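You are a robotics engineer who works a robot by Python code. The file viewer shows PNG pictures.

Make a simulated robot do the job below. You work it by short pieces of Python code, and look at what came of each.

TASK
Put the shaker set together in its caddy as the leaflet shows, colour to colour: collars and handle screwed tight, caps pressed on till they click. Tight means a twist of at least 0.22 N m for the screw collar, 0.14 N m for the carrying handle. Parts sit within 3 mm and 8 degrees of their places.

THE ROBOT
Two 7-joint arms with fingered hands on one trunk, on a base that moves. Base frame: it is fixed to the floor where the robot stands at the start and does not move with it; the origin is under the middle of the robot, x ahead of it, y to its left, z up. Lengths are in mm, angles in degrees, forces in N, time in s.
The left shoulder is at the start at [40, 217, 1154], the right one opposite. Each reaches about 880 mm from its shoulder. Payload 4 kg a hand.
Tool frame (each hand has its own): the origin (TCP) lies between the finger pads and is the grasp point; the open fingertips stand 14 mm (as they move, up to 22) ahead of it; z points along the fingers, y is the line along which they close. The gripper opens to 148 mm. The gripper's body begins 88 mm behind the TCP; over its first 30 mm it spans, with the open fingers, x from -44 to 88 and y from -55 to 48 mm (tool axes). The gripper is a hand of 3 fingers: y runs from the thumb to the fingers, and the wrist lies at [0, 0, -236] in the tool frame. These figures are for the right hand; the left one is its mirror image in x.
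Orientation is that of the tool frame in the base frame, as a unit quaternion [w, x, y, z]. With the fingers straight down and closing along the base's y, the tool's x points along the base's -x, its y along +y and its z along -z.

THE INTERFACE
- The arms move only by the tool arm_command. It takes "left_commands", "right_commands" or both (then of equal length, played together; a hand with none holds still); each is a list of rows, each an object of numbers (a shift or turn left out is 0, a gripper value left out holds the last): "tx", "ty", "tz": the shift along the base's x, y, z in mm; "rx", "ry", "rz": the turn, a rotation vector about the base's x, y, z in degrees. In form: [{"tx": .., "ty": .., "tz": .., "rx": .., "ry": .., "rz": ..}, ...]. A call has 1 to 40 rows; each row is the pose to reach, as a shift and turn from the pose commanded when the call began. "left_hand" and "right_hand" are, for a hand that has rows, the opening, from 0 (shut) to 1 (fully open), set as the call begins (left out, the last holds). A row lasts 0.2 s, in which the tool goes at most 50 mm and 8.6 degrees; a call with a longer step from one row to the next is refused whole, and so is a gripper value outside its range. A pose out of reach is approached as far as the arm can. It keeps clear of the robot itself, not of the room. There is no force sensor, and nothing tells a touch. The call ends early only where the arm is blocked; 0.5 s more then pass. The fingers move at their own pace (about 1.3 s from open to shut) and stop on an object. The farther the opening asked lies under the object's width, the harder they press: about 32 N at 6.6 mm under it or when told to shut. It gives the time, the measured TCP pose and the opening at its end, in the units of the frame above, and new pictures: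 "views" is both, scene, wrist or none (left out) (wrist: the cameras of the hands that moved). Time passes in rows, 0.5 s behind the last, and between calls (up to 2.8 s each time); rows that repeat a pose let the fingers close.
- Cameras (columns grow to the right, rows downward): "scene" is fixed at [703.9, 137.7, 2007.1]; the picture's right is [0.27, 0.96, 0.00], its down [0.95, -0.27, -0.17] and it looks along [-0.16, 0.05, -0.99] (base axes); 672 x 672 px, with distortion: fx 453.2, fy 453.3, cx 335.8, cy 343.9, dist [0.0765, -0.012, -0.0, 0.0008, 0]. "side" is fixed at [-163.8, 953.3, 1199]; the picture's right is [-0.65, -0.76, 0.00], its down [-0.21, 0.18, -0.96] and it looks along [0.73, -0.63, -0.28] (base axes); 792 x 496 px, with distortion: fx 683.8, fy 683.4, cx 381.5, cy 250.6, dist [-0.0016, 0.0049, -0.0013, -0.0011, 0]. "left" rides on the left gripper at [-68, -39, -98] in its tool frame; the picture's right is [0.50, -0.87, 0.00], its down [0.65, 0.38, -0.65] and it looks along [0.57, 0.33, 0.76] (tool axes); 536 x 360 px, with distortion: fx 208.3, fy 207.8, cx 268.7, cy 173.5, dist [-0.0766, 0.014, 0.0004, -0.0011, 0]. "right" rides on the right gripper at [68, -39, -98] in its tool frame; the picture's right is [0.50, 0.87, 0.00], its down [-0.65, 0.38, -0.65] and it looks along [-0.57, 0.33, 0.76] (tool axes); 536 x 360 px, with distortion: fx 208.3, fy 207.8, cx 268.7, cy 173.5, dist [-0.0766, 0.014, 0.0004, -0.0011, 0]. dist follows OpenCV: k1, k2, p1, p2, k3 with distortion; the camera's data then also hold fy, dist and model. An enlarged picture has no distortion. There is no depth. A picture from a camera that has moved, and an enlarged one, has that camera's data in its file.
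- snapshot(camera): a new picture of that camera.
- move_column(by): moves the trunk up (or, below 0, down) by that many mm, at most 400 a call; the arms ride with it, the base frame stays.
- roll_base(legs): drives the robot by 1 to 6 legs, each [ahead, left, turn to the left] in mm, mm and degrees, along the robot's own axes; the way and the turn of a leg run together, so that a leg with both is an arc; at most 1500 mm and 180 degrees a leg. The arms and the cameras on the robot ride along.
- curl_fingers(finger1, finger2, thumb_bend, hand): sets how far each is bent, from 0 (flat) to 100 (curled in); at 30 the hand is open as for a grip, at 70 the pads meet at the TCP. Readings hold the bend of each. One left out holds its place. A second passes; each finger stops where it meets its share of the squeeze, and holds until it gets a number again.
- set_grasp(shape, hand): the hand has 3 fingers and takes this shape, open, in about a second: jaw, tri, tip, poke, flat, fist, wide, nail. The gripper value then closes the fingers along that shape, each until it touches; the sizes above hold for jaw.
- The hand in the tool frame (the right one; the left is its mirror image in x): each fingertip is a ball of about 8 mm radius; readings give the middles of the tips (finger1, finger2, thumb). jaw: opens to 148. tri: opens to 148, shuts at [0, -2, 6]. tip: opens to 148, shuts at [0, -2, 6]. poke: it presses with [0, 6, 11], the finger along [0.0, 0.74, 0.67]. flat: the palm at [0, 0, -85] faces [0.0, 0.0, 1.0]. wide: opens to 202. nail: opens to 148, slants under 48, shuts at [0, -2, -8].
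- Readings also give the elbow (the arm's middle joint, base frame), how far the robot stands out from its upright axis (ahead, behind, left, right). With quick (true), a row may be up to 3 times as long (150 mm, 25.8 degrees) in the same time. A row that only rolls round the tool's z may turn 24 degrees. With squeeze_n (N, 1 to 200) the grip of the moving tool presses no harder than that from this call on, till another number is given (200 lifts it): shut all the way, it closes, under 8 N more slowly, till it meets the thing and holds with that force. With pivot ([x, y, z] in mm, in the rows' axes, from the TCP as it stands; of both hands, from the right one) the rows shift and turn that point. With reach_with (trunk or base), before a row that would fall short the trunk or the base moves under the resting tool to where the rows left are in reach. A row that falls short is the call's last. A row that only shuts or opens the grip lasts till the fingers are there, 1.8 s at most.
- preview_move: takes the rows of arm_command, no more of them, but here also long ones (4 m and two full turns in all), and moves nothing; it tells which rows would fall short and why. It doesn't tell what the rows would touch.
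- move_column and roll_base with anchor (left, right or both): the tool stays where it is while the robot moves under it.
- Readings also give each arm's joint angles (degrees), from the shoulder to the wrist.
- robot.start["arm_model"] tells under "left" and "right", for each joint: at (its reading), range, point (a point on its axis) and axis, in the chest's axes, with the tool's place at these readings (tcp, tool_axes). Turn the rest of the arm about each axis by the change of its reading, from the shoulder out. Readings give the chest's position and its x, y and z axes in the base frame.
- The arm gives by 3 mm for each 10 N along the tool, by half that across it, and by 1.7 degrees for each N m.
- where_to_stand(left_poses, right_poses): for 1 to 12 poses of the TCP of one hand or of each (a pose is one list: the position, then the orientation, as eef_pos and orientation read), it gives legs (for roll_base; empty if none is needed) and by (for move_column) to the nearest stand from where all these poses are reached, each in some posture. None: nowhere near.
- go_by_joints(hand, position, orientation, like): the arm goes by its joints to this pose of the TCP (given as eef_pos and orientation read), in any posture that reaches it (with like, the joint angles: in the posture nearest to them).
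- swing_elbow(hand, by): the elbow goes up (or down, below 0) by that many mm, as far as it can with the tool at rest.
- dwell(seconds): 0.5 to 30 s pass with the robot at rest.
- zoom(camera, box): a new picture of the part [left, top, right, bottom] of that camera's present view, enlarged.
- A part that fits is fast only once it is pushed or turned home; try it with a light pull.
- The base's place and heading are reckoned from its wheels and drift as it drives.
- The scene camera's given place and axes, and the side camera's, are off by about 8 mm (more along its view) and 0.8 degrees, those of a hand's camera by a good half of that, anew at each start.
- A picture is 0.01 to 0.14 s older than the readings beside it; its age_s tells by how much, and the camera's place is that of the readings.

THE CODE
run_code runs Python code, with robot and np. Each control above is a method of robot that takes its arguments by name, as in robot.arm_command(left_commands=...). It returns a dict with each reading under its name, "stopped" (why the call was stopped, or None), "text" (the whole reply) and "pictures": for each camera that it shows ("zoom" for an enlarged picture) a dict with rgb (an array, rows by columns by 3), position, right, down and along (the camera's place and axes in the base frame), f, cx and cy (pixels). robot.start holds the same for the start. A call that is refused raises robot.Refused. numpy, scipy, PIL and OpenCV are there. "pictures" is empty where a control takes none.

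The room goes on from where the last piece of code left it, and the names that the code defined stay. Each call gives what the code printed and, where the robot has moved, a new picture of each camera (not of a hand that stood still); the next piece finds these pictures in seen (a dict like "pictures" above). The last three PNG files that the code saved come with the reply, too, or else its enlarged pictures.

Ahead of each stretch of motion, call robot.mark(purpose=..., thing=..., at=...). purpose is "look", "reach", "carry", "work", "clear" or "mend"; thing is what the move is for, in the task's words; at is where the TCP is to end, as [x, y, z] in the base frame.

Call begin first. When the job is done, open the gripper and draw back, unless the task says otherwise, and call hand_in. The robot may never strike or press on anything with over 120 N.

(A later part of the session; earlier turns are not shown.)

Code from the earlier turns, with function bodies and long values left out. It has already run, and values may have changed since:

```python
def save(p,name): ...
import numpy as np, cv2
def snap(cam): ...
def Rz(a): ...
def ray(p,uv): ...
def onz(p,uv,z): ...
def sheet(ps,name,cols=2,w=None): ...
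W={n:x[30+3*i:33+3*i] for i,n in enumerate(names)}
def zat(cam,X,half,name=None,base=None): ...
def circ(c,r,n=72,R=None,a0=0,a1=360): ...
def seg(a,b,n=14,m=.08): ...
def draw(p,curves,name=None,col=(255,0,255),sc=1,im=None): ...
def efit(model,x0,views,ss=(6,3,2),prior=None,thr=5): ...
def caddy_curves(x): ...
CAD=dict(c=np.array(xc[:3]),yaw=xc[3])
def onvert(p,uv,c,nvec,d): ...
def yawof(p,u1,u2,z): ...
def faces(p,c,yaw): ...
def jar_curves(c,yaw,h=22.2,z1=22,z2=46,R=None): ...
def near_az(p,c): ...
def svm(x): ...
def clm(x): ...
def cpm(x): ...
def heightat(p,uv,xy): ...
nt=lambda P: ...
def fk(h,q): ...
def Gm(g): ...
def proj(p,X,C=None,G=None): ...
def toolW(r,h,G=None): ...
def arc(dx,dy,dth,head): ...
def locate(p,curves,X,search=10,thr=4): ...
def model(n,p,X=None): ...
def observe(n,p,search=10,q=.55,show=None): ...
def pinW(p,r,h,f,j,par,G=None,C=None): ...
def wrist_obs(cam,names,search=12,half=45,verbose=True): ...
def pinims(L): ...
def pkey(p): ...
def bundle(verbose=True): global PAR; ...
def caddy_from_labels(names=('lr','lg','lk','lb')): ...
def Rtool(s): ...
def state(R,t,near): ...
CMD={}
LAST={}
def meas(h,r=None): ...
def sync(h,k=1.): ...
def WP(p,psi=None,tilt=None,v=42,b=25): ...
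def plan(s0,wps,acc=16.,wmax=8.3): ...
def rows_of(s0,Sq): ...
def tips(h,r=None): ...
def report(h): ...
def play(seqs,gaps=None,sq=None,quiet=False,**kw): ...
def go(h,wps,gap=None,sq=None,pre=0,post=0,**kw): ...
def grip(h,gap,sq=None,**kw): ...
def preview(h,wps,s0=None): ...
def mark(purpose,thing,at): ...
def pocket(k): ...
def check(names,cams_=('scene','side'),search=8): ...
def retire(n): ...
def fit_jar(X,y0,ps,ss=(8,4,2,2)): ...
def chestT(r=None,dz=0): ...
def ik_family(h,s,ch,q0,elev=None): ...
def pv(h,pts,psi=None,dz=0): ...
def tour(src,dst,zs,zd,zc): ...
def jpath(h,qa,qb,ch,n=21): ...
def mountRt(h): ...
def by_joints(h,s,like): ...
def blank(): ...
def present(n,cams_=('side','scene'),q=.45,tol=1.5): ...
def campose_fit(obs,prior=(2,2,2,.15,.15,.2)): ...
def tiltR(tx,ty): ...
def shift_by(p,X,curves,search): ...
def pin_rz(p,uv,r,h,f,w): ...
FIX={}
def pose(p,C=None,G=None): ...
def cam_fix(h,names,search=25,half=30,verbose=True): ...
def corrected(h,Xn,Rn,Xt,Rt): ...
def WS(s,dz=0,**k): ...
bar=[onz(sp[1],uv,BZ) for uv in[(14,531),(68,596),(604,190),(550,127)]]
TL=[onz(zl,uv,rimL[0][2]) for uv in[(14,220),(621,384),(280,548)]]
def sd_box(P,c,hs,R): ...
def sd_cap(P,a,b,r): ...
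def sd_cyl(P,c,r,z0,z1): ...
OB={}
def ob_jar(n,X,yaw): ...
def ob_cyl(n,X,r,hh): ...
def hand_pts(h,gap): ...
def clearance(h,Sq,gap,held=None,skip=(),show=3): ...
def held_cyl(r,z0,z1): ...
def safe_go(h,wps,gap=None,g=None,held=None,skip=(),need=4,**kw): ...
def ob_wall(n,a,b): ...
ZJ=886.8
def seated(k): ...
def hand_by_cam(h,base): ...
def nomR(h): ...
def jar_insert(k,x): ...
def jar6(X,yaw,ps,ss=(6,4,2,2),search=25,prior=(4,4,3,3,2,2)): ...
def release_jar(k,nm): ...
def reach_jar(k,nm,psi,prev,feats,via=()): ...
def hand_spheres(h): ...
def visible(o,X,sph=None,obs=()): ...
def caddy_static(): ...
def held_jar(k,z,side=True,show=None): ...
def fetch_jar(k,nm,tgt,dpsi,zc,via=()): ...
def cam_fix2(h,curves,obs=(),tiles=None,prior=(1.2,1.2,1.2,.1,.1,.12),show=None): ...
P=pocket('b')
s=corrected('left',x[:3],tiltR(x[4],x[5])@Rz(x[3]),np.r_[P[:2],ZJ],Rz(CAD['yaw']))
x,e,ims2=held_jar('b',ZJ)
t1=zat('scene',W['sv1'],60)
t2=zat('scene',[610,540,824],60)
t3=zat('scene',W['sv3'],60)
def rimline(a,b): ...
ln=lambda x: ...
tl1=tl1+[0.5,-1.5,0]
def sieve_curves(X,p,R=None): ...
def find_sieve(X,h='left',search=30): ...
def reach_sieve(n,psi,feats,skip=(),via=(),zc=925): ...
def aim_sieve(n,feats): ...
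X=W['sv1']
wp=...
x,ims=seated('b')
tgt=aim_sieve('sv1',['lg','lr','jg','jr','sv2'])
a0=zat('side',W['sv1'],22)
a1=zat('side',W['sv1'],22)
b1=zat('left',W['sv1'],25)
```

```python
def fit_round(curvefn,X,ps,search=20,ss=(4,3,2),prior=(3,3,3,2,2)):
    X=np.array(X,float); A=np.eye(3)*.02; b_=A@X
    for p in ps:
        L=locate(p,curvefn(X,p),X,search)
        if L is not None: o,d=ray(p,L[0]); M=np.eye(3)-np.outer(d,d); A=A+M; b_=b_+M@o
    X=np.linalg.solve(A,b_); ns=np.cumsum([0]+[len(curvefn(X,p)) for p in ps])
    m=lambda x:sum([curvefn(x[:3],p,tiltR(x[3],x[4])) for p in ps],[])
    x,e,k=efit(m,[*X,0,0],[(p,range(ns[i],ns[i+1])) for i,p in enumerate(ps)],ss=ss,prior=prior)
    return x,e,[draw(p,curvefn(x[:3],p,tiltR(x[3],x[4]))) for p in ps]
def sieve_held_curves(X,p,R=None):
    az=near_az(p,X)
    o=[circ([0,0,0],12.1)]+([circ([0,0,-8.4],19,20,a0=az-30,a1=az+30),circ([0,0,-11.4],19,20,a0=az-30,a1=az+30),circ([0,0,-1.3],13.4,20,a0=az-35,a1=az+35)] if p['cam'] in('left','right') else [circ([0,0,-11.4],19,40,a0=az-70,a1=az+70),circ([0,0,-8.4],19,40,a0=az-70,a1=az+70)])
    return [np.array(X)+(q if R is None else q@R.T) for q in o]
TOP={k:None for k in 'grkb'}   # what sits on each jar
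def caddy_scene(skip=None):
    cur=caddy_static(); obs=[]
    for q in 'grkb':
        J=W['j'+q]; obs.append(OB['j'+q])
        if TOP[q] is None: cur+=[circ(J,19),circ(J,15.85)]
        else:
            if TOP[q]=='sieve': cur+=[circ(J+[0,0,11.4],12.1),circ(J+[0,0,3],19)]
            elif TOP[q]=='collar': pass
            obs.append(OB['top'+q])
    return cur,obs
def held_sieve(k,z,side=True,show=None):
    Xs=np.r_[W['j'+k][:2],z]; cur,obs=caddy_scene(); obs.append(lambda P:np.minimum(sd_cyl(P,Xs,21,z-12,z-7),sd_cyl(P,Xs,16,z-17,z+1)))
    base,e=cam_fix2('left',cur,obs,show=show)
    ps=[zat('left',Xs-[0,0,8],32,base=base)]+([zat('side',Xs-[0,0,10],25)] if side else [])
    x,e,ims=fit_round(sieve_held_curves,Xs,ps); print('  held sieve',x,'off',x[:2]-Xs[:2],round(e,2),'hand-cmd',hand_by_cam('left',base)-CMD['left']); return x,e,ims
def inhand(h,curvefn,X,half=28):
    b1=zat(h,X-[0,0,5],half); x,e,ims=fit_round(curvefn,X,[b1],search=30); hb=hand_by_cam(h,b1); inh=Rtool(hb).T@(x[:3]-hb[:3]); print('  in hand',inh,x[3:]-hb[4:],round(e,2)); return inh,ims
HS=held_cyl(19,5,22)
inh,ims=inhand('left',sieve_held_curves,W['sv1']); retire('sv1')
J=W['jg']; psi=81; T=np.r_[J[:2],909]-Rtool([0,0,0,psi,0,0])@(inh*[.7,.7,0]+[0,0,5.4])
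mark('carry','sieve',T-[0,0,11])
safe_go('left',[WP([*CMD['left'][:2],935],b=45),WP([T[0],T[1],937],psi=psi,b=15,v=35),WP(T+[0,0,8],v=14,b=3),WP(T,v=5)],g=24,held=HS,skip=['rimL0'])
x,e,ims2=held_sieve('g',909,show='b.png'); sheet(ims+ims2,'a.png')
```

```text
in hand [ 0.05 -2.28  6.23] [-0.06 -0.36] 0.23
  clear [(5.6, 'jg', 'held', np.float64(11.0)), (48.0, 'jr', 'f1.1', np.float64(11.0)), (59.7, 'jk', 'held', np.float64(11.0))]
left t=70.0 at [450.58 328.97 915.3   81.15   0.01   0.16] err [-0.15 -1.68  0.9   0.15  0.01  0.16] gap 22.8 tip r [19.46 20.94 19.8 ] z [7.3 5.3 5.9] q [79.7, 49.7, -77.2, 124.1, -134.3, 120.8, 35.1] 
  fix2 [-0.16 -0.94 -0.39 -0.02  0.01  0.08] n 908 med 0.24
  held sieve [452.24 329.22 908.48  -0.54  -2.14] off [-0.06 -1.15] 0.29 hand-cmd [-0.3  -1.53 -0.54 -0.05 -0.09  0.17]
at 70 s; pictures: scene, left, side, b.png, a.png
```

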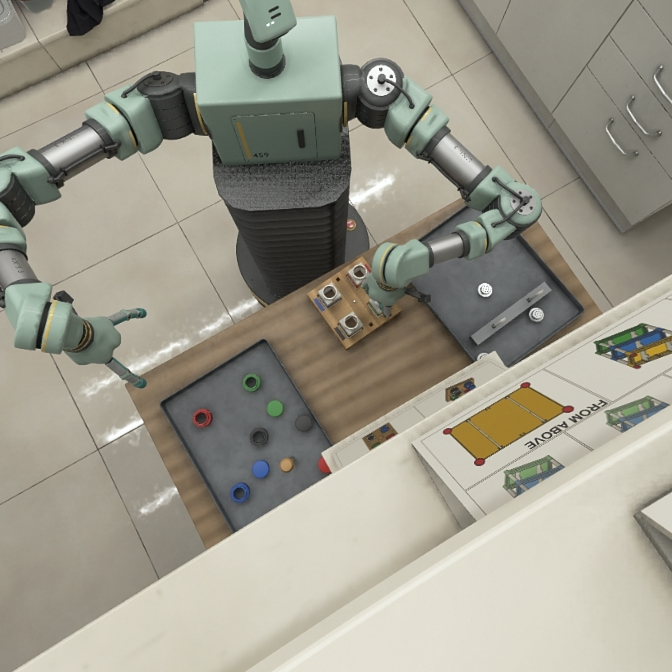

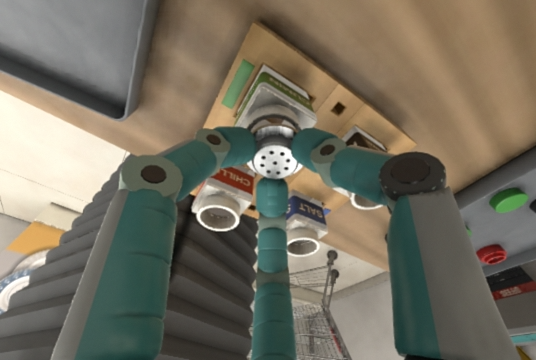

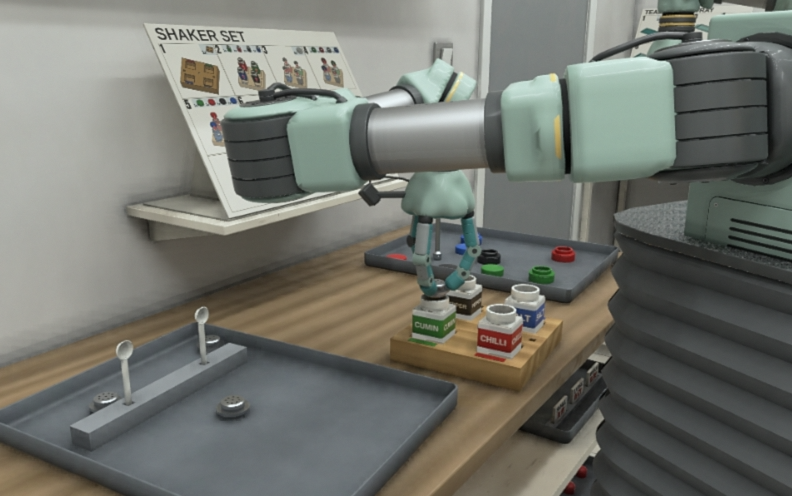

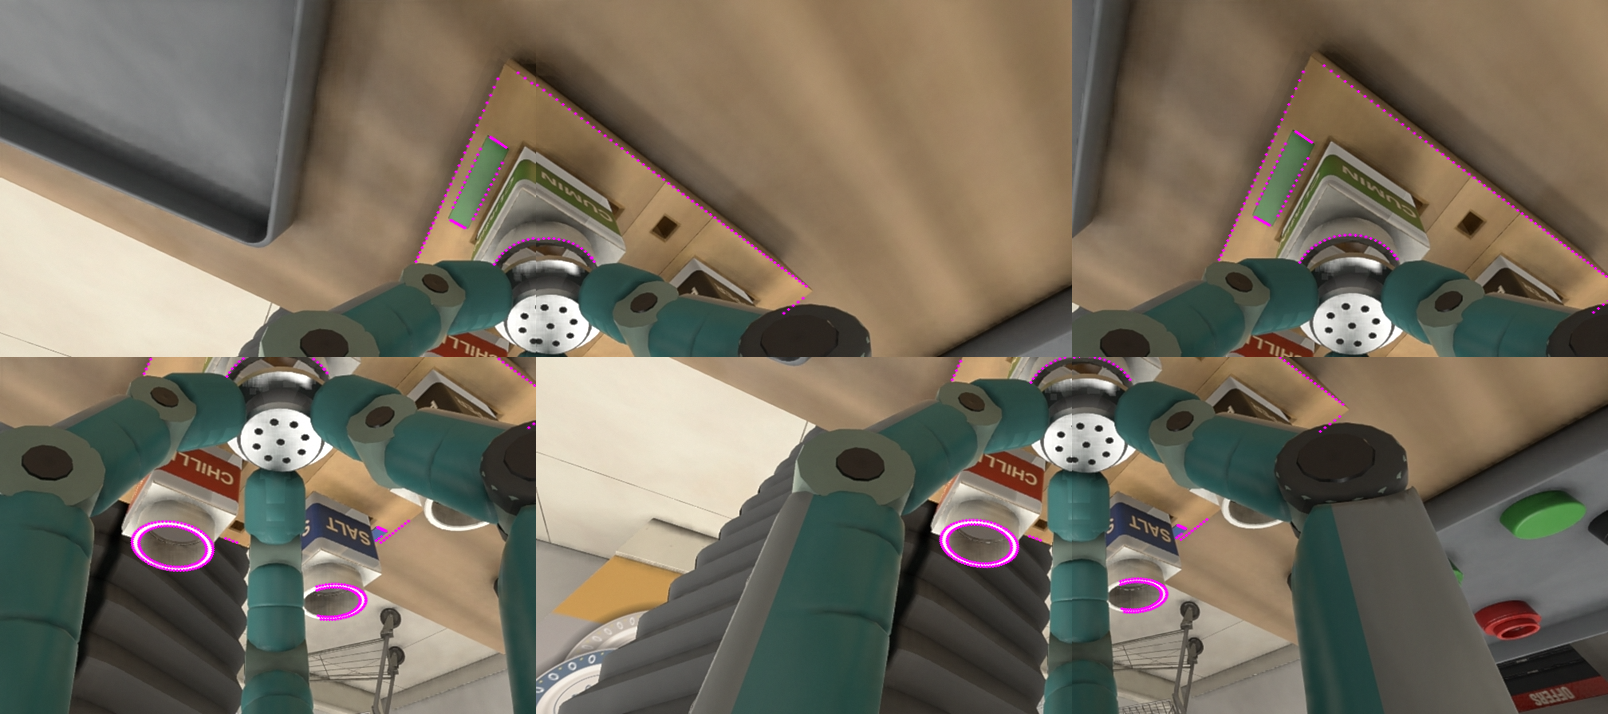

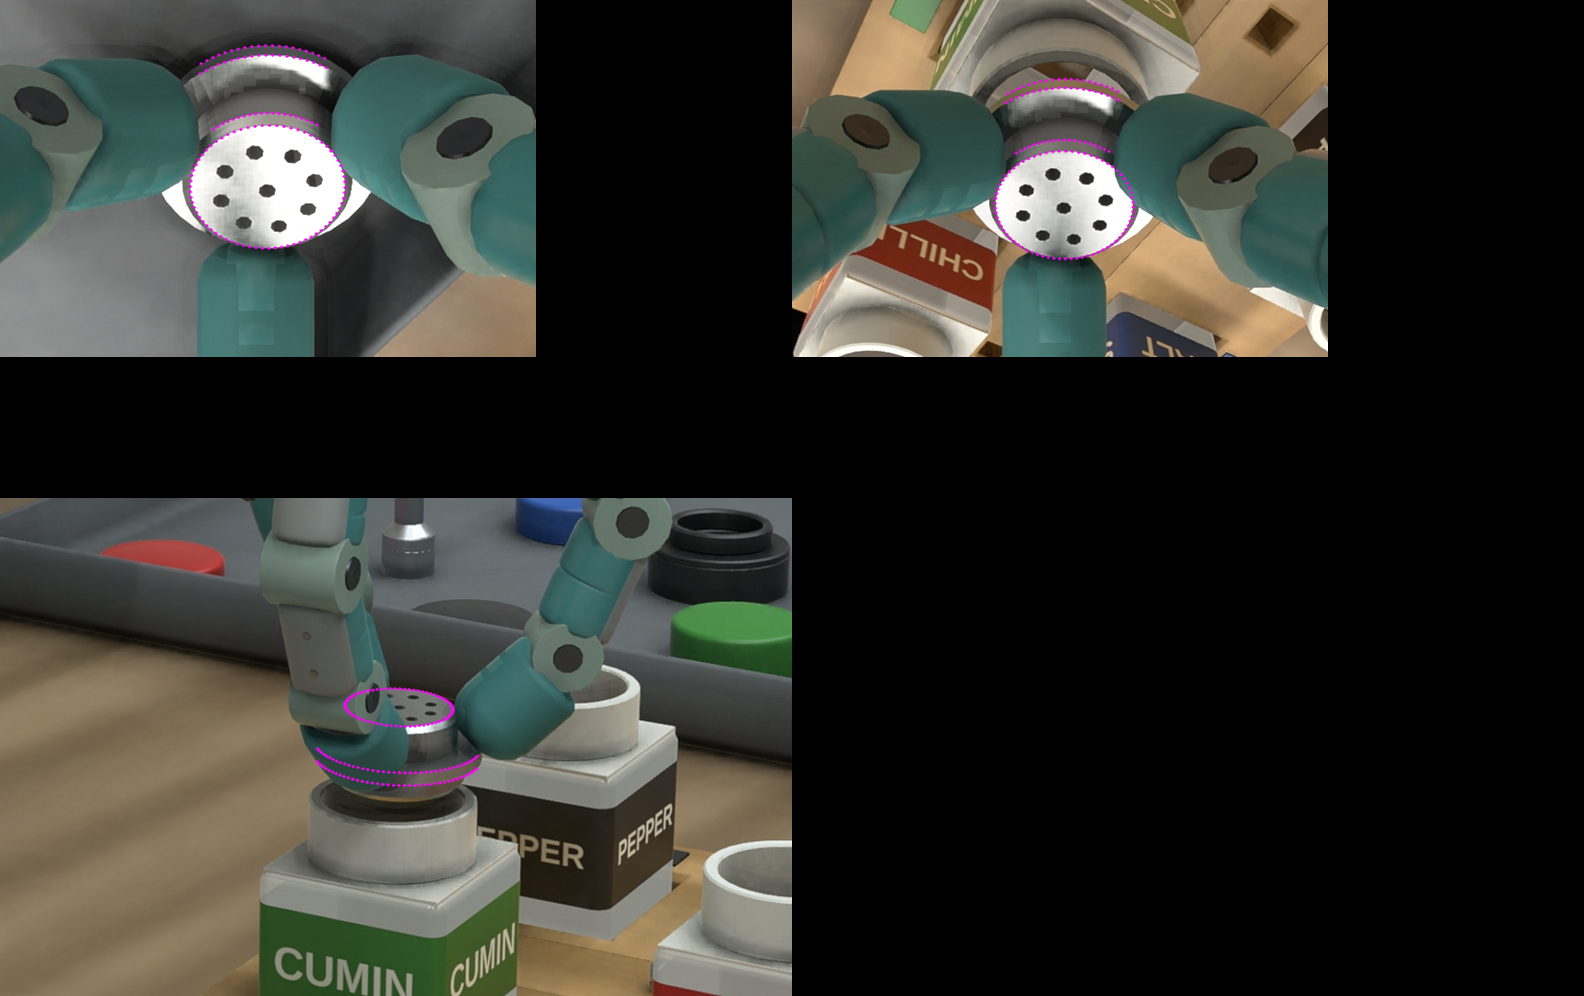

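```python
def set_sieve(k,x,kt=.7):
    J=W['j'+k]; s=corrected('left',x[:3],tiltR(x[3]*kt,x[4]*kt),J+[0,0,11.4],np.eye(3)); s[3]=CMD['left'][3]; print('  to',s)
    go('left',[WS(s,7,v=4,b=1.5),WS(s,-.6,v=4)])
    x,e,ims=held_sieve(k,J[2]+11.4); sheet(ims,'a.png')
    assert abs(x[2]-J[2]-11.4)<1.3 and np.hypot(*(x[:2]-J[:2]))<2,'not seated'
    mark('clear','sieve',CMD['left']); grip('left',48); TOP[k]='sieve'; ob_cyl('top'+k,J+[0,0,11.4],19,11.4)
def sieve_seated(k):
    X=W['j'+k]+[0,0,11.4]; ps=[zat('scene',X,25),zat('side',X-[0,0,8],25)]
    x,e,ims=fit_round(lambda X,p,R=None:sieve_held_curves(X,p,R) if p['cam']=='side' else sieve_curves(X,p,R),X,ps,search=6); print('  sieve on',k,'off',x[:3]-X,'tilt',x[3:],round(e,2)); return ims
def reach_sieve(n,psi,prev,via=()):
    X=W[n]; mark('reach','sieve',X+[0,0,5.4])
    safe_go('left',[WP([*CMD['left'][:2],930],v=30,b=20),*via,WP([X[0],X[1],915],psi=psi,tilt=(0,0),b=45),WP([X[0],X[1],858],v=28,b=4),WP([X[0],X[1],846],v=8)],gap=48,skip=['top'+prev,'j'+prev])
set_sieve('g',x)
reach_sieve('sv2',81,'g')
sheet(sieve_seated('g'),'b.png')
tgt=aim_sieve('sv2',['lg','lr','jr']); print(tgt)
```

```text
to [450.95 331.77 904.27  81.     0.38   1.5 ]
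left t=70.9 at [449.77 331.97 904.7   81.15   0.46   1.75] err [-1.17  0.2   1.03  0.15  0.08  0.25] gap 22.8 tip r [19.46 20.94 20.  ] z [7.3 5.3 5.5] q [78.8, 49.5, -77.9, 122.4, -133.9, 120.4, 34.0] 
  fix2 [ 0.27 -1.46  0.74 -0.02 -0.04  0.05] n 864 med 0.24
  held sieve [452.26 331.26 899.71   0.3   -0.66] off [-0.04  0.89] 0.26 hand-cmd [-0.31 -0.65  1.54 -0.06  0.    0.39]
Traceback (most recent call last):
  File "code50", line 14, in <module>
    set_sieve('g',x)
    ~~~~~~~~~^^^^^^^
  File "code50", line 6, in set_sieve
    assert abs(x[2]-J[2]-11.4)<1.3 and np.hypot(*(x[:2]-J[:2]))<2,'not seated'
           ^^^^^^^^^^^^^^^^^^^^^^^^^^^^^^^^^^^^^^^^^^^^^^^^^^^^^^
AssertionError: not seated
at 71 s; pictures: scene, left, side, a.png
```

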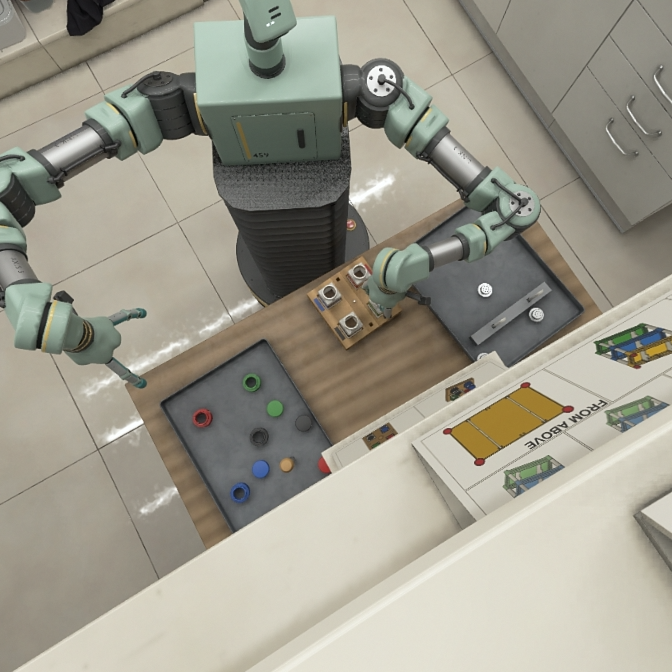

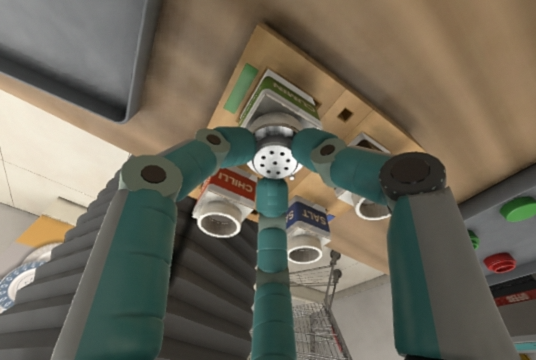

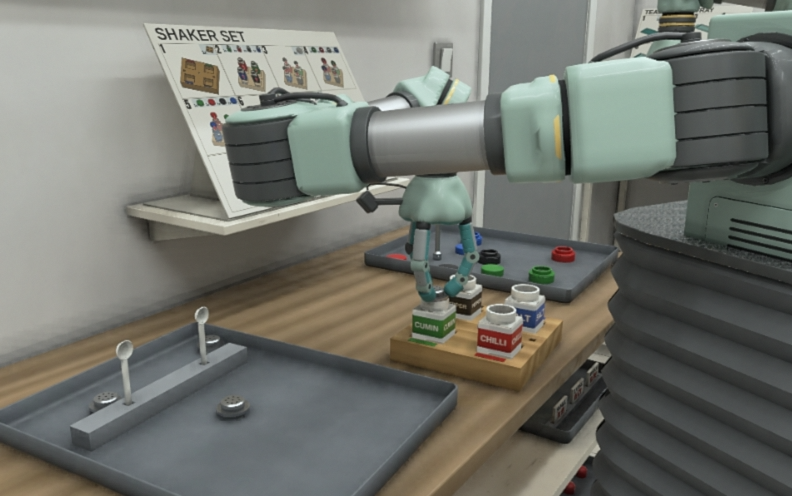

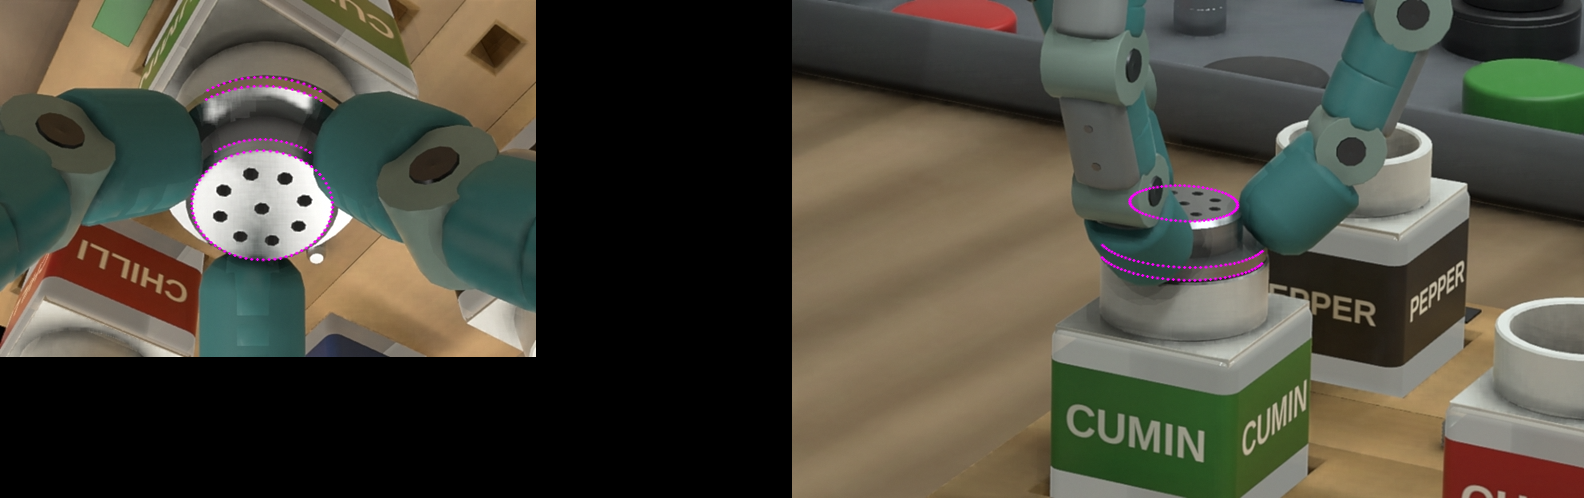

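```python
s=CMD['left'].copy(); s[1]-=.7; s[2]-=1.0
go('left',[WS(s,v=4)])
x,e,ims=held_sieve('g',898.3)
def release_sieve(k):
    mark('clear','sieve',CMD['left']); grip('left',48); TOP[k]='sieve'; ob_cyl('top'+k,W['j'+k]+[0,0,11.4],19,11.4)
release_sieve('g')
reach_sieve('sv2',81,'g')
sheet(sieve_seated('g'),'b.png')
tgt=aim_sieve('sv2',['lg','lr','jr']); print(tgt)
```

```text
left t=71.6 at [450.78 330.37 905.9   81.15   0.46   1.75] err [-0.17 -0.7   3.23  0.15  0.08  0.25] gap 23.0 tip r [19.46 20.94 20.  ] z [7.3 5.3 5.5] q [78.8, 49.3, -78.0, 122.2, -133.9, 120.4, 34.0] 
  fix2 [ 0.27 -0.88 -0.16  0.02 -0.04  0.07] n 861 med 0.23
  held sieve [452.79 330.34 898.61   0.67  -0.26] off [ 0.49 -0.02] 0.26 hand-cmd [ 0.08 -1.01  1.25 -0.01  0.01  0.3 ]
left t=72.6 at [451.97 330.57 903.4   81.15   0.46   1.75] err [ 1.03 -0.49  0.73  0.15  0.08  0.25] gap 48.5 tip r [32.24 33.05 31.7 ] z [5.6 5.4 6. ] q [78.6, 49.3, -78.0, 122.3, -134.1, 120.2, 34.2] 
  clear [(21.3, 'spoonA', 'f2.2', np.float64(12.5)), (34.9, 'spoonB', 'cam', np.float64(13.0)), (36.4, 'jr', 'f1.1', np.float64(0.0))]
left t=76.2 at [486.12 621.61 844.8   80.9   -0.07   0.09] err [ 0.68 -0.27 -1.2  -0.1  -0.07  0.09] gap 47.6 tip r [32.24 33.05 31.7 ] z [5.6 5.4 6. ] q [70.4, 83.1, -81.7, 102.2, -123.3, 95.2, -6.5] 
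  sieve on g off [ 0.46 -0.25  0.24] tilt [0.44 0.51] 0.24
  seen off [-0.95 -0.22  0.  ] 0.7986111111111112
  fix ['lg', 'sv2'] [ 0.38 -0.52 -1.26  0.04 -0.01  0.04] 0.1
  hand-cmd [ 0.04  0.07 -2.42 -0.2  -0.24  0.21]
[485.43 621.85 822.54]
at 76 s; pictures: scene, left, side, b.png, a.png
```

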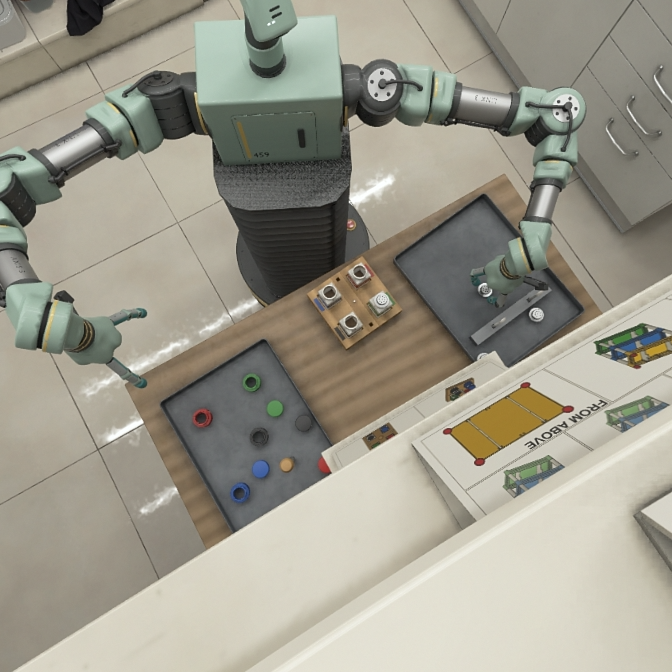

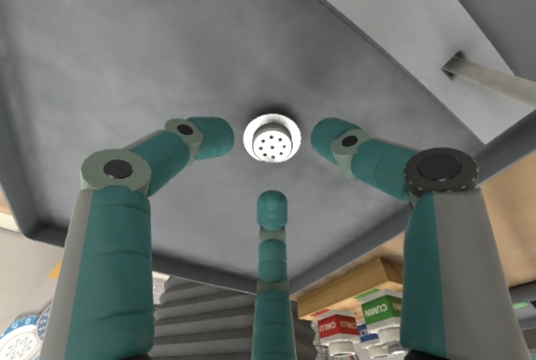

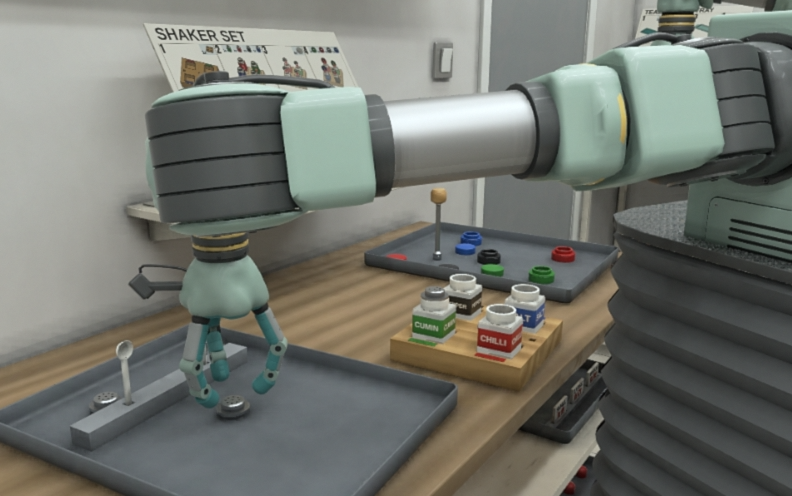

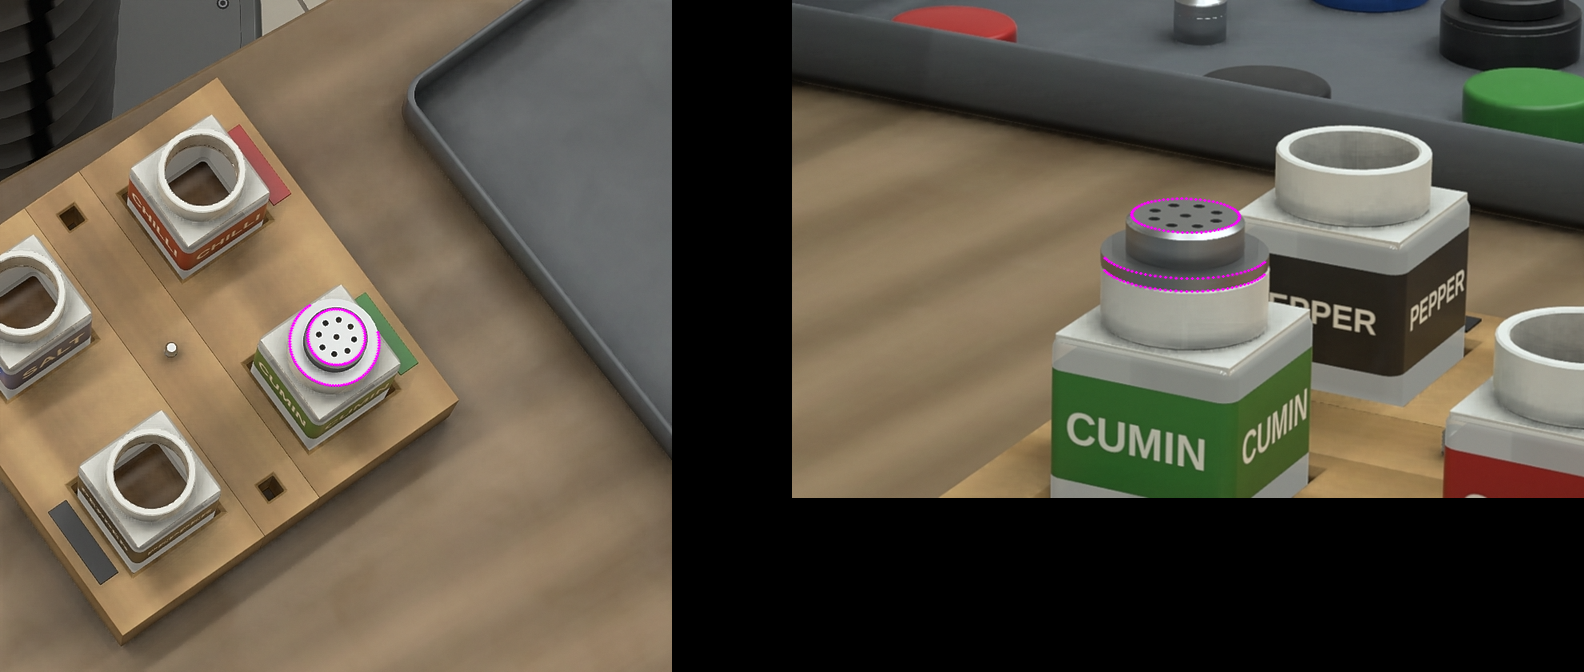

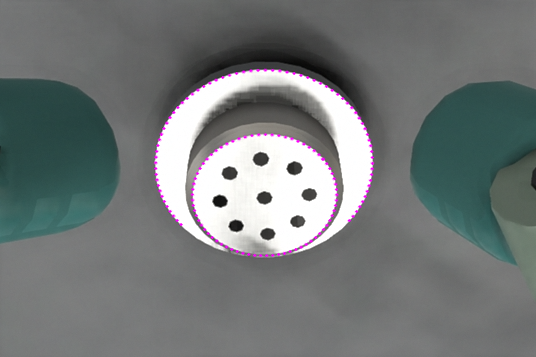

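```python
def aim(h,curvefn,X,half=30):
    """where to send the TCP so that the part's reference point lies on it"""
    base=snap(h); FIX.pop(pkey(base),None); p=zat(h,X-[0,0,4],half,base=base)
    x,e,ims=fit_round(curvefn,X,[p],search=30,prior=(3,3,1.5,.2,.2)); hb=hand_by_cam(h,base); T=CMD[h][:3]+x[:3]-hb[:3]
    print('  seen at',x[:3]-X,'aim - map',T-X,round(e,2)); save(ims[0],'c.png'); assert e<.45 and np.linalg.norm(x[:3]-X)<4,'part not where it was'
    return X+(T-X)*[.7,.7,.5]
def fetch_sieve(n,k,tgt,psi,via=(),zc=937):
    safe_go('left',[WP(tgt+[0,0,5.5],v=10)],g=44,need=-3)
    grip('left',0,sq=8); assert 19<LAST['r']['left_finger_gap']<28
    inh,ims=inhand('left',sieve_held_curves,W[n]); retire(n)
    J=W['j'+k]; T=np.r_[J[:2],909.5]-Rtool([0,0,0,psi,0,0])@(inh*[.7,.7,0]+[0,0,5.8])
    mark('carry','sieve',T-[0,0,11])
    safe_go('left',[WP([*CMD['left'][:2],zc],psi=CMD['left'][3],b=45),*via,WP([T[0],T[1],zc],psi=psi,b=15,v=38),WP(T+[0,0,8],v=14,b=3),WP(T,v=5)],g=24,held=HS,skip=['rimL0','bar'])
def set_sieve(k,kt=.7):
    x,e,ims=held_sieve(k,909.2); J=W['j'+k]; sheet(ims,'a.png'); assert e<.45 and np.hypot(*(x[:2]-J[:2]))<4 and np.abs(x[3:]).max()<9
    X=x[:3].copy(); X[:2]=J[:2]+(X[:2]-J[:2])*.75
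    s=corrected('left',X,tiltR(x[3]*kt,x[4]*kt),J+[0,0,11.6],np.eye(3)); s[3]=CMD['left'][3]; print('  to',s)
    go('left',[WS(s,7,v=4,b=1.5),WS(s,-1.6,v=4)])
    x,e,ims2=held_sieve(k,J[2]+11.6); sheet(ims+ims2,'a.png')
    assert abs(x[2]-J[2]-11.6)<1.3 and np.hypot(*(x[:2]-J[:2]))<2,'not seated'
tgt=aim('left',sieve_curves,W['sv2'])
fetch_sieve('sv2','r',tgt,81)
set_sieve('r')
```

```text
seen at [-0.9  -0.17 -0.1 ] aim - map [-0.51 -0.72  1.  ] 0.27
  clear [(19.3, 'spoonB', 'cam', np.float64(3.0)), (22.6, 'spoonA', 'f2.2', np.float64(0.0)), (33.1, 'bar', 'f2.1', np.float64(3.0))]
left t=77.3 at [484.72 620.61 826.5   80.99  -0.15   0.17] err [-0.36 -0.77 -0.1  -0.01 -0.15  0.17] gap 47.6 tip r [32.24 33.05 31.7 ] z [5.6 5.4 6. ] q [68.1, 82.4, -82.3, 101.6, -122.9, 91.6, -4.6] 
left t=78.8 at [484.72 621.11 826.9   80.99  -0.15   0.17] err [-0.36 -0.27  0.3  -0.01 -0.15  0.17] gap 22.4 tip r [21.13 21.68 17.  ] z [6.5 5.4 6.1] q [68.1, 82.4, -82.3, 101.5, -122.8, 91.6, -4.7] 
  in hand [0.01 1.89 5.97] [ 0.21 -1.64] 0.21
  clear [(6.5, 'jr', 'held', np.float64(16.0)), (19.3, 'spoonB', 'cam', np.float64(0.0)), (28.3, 'spoonA', 'f2.2', np.float64(1.2))]
left t=82.9 at [363.42 296.06 917.6   80.99  -0.15   0.17] err [-1.26 -1.63  2.3  -0.01 -0.15  0.17] gap 23.1 tip r [21.13 21.68 16.91] z [6.5 5.4 4.6] q [77.8, 43.3, -76.2, 139.7, -135.5, 124.6, 54.5] 
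  fix2 [-0.46 -0.81  0.15  0.04 -0.04 -0.03] n 502 med 0.25
  held sieve [362.41 296.01 910.62   0.16  -2.69] off [-0.96 -1.89] 0.27 hand-cmd [-0.55 -2.08  0.82 -0.3  -0.17  0.1 ]
  to [365.55 299.12 903.03  81.    -0.11   1.88]
left t=84.0 at [365.21 299.07 904.5   80.83  -0.26   1.89] err [-0.34 -0.05  3.07 -0.17 -0.14  0.01] gap 23.2 tip r [21.13 21.68 16.91] z [6.5 5.4 4.6] q [75.8, 44.3, -76.7, 138.2, -135.4, 122.8, 52.9] 
  fix2 [-0.46 -1.81 -0.03  0.06 -0.15 -0.05] n 493 med 0.24
  held sieve [363.34 299.18 898.73   0.17  -0.54] off [-0.04  1.29] 0.25 hand-cmd [-0.32 -0.22  2.87 -0.33 -0.14  0.07]
at 84 s; pictures: scene, left, side, c.png, a.png
```

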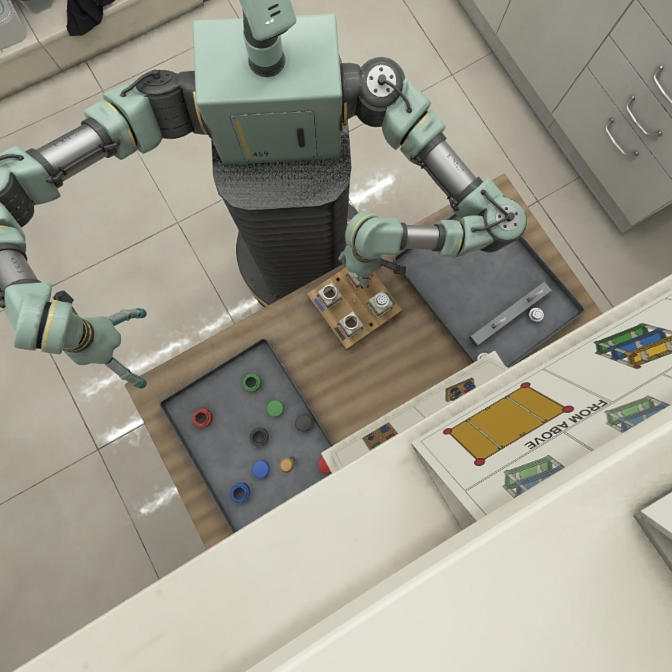

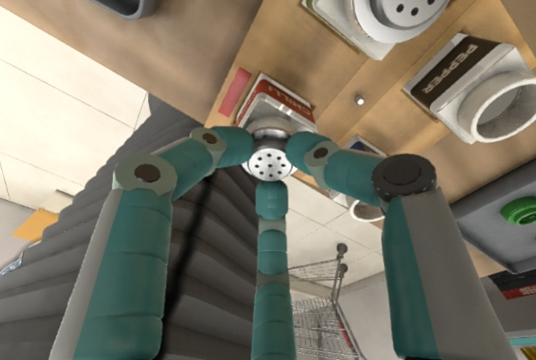

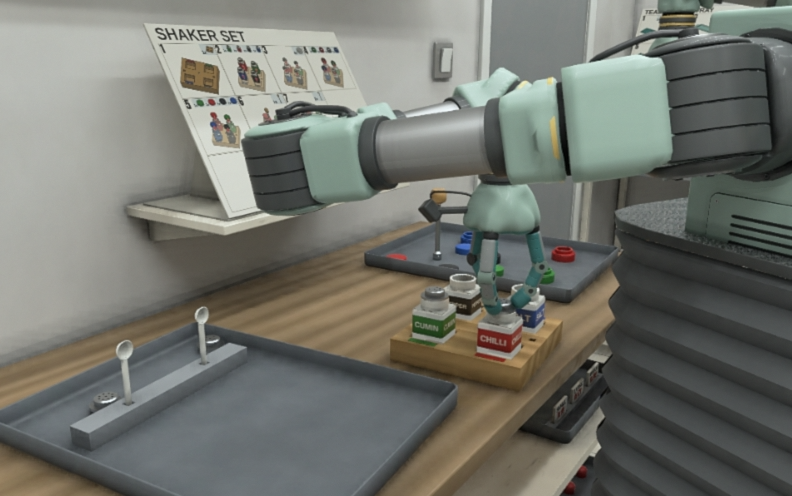

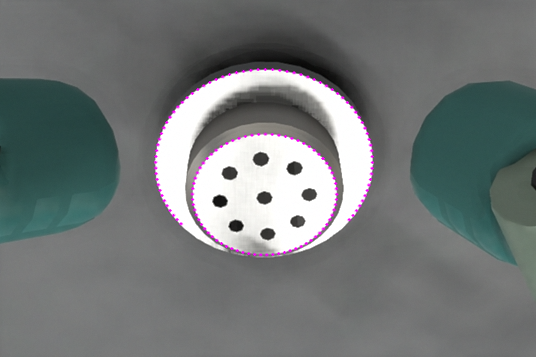

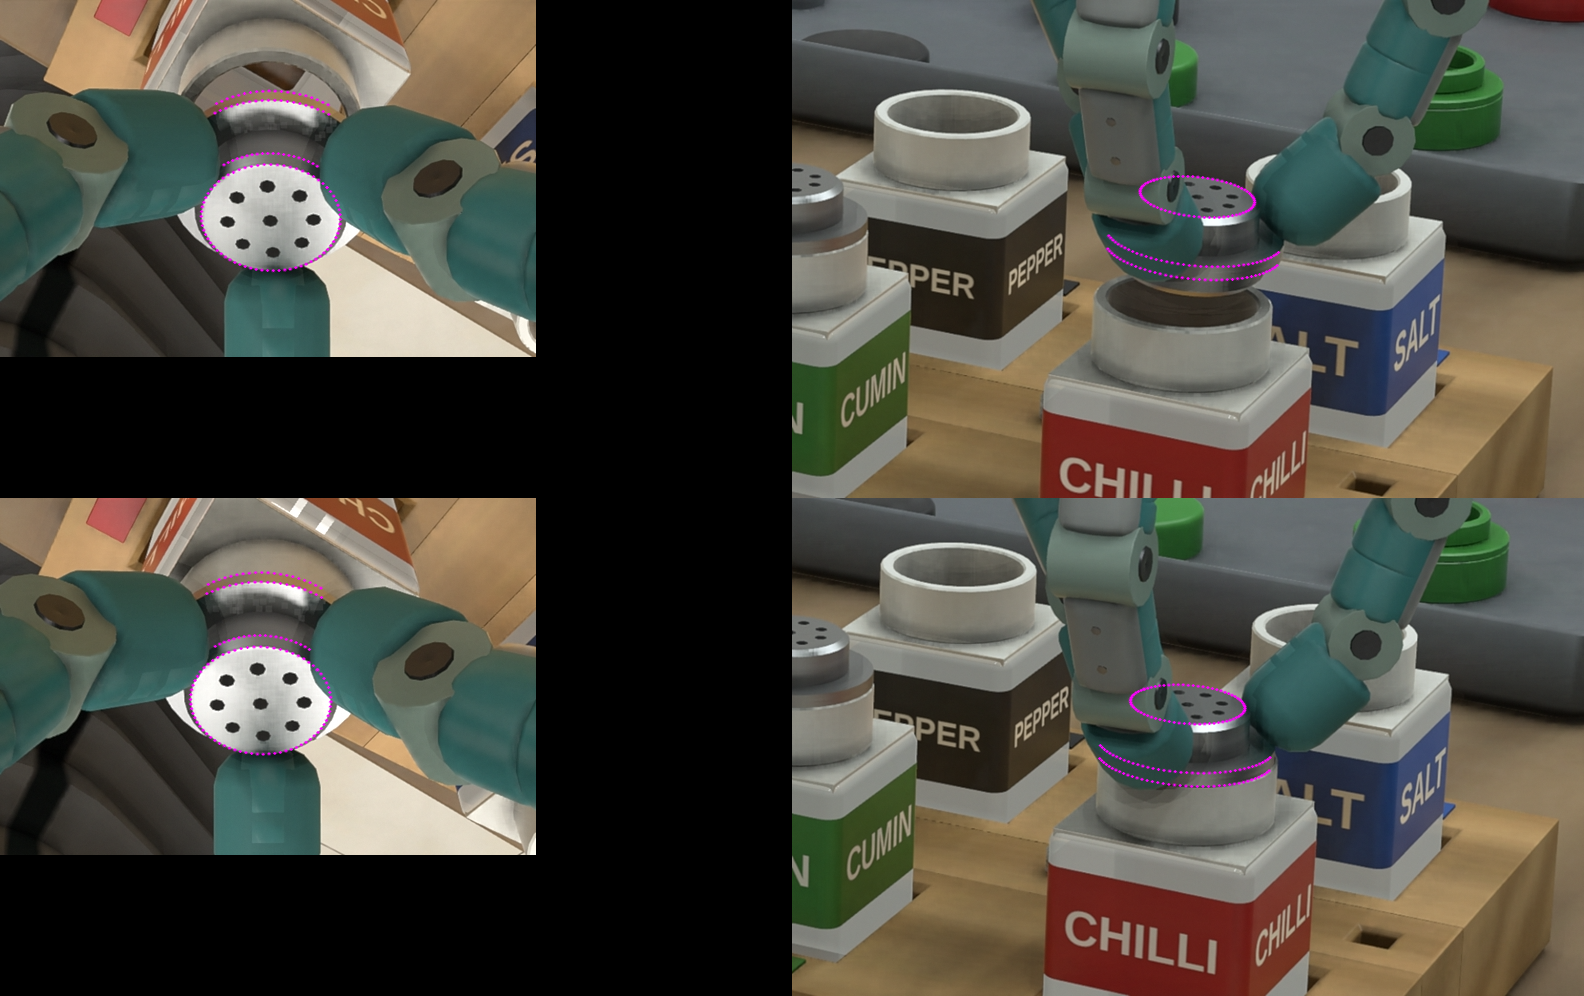

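```python
release_sieve('r')
X=W['sv3']; mark('reach','sieve',X+[0,0,5.4])
wp=[WP([*CMD['left'][:2],937],v=30,b=20),WP([X[0],X[1],945],psi=108,tilt=(0,0),b=22),WP([X[0],X[1],858],v=26,b=4),WP([X[0],X[1],846],v=8)]
for psi in (100,105,110,115):
    print(psi); clearance('left',[[*X[:2],z,psi,0,0] for z in (940,826)],44)
safe_go('left',wp,gap=44,skip=['topr','jr'])
sheet(sieve_seated('r'),'b.png')
tgt=aim('left',sieve_curves,W['sv3'])
```

```text
left t=84.9 at [364.71 300.56 900.8   80.83  -0.26   1.89] err [-0.84  1.45 -0.63 -0.17 -0.14  0.01] gap 48.3 tip r [32.49 32.36 31.51] z [6.4 5.3 5.8] q [75.5, 44.3, -77.0, 138.2, -135.8, 122.6, 53.0] 
100
  clear [(-4.4, 'bar', 'f1.0', np.float64(1.0)), (15.1, 'spoonB', 'body-98', np.float64(1.0)), (17.1, 'rimL1', 'f2.1', np.float64(1.0))]
105
  clear [(-2.2, 'bar', 'f1.0', np.float64(1.0)), (15.1, 'spoonB', 'body-98', np.float64(1.0)), (16.6, 'rimL1', 'f2.1', np.float64(1.0))]
110
  clear [(0.3, 'bar', 'f1.0', np.float64(1.0)), (15.5, 'spoonB', 'body-98', np.float64(1.0)), (16.4, 'rimL1', 'f2.1', np.float64(1.0))]
115
  clear [(-1.8, 'bar', 'f0.0', np.float64(1.0)), (15.1, 'spoonB', 'body-98', np.float64(1.0)), (16.5, 'rimL1', 'f2.1', np.float64(1.0))]
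  clear [(10.2, 'bar', 'f1.0', np.float64(20.0)), (21.7, 'spoonB', 'f0.0', np.float64(16.8)), (27.1, 'topg', 'f2.0', np.float64(3.8))]
left t=90.2 at [588.59 731.54 845.7  107.73   0.04   0.25] err [ 0.06  1.88 -0.3  -0.27  0.04  0.25] gap 43.4 tip r [29.25 30.15 29.9 ] z [5.8 5.7 6. ] q [71.6, 68.6, -75.8, 55.4, -124.9, 100.8, -15.2] 
  sieve on r off [0.27 1.11 0.37] tilt [0.35 0.33] 0.25
  seen at [-2.13  0.12  0.86] aim - map [-1.34 -1.74  1.66] 0.25
at 90 s; pictures: scene, left, side, b.png, c.png
```

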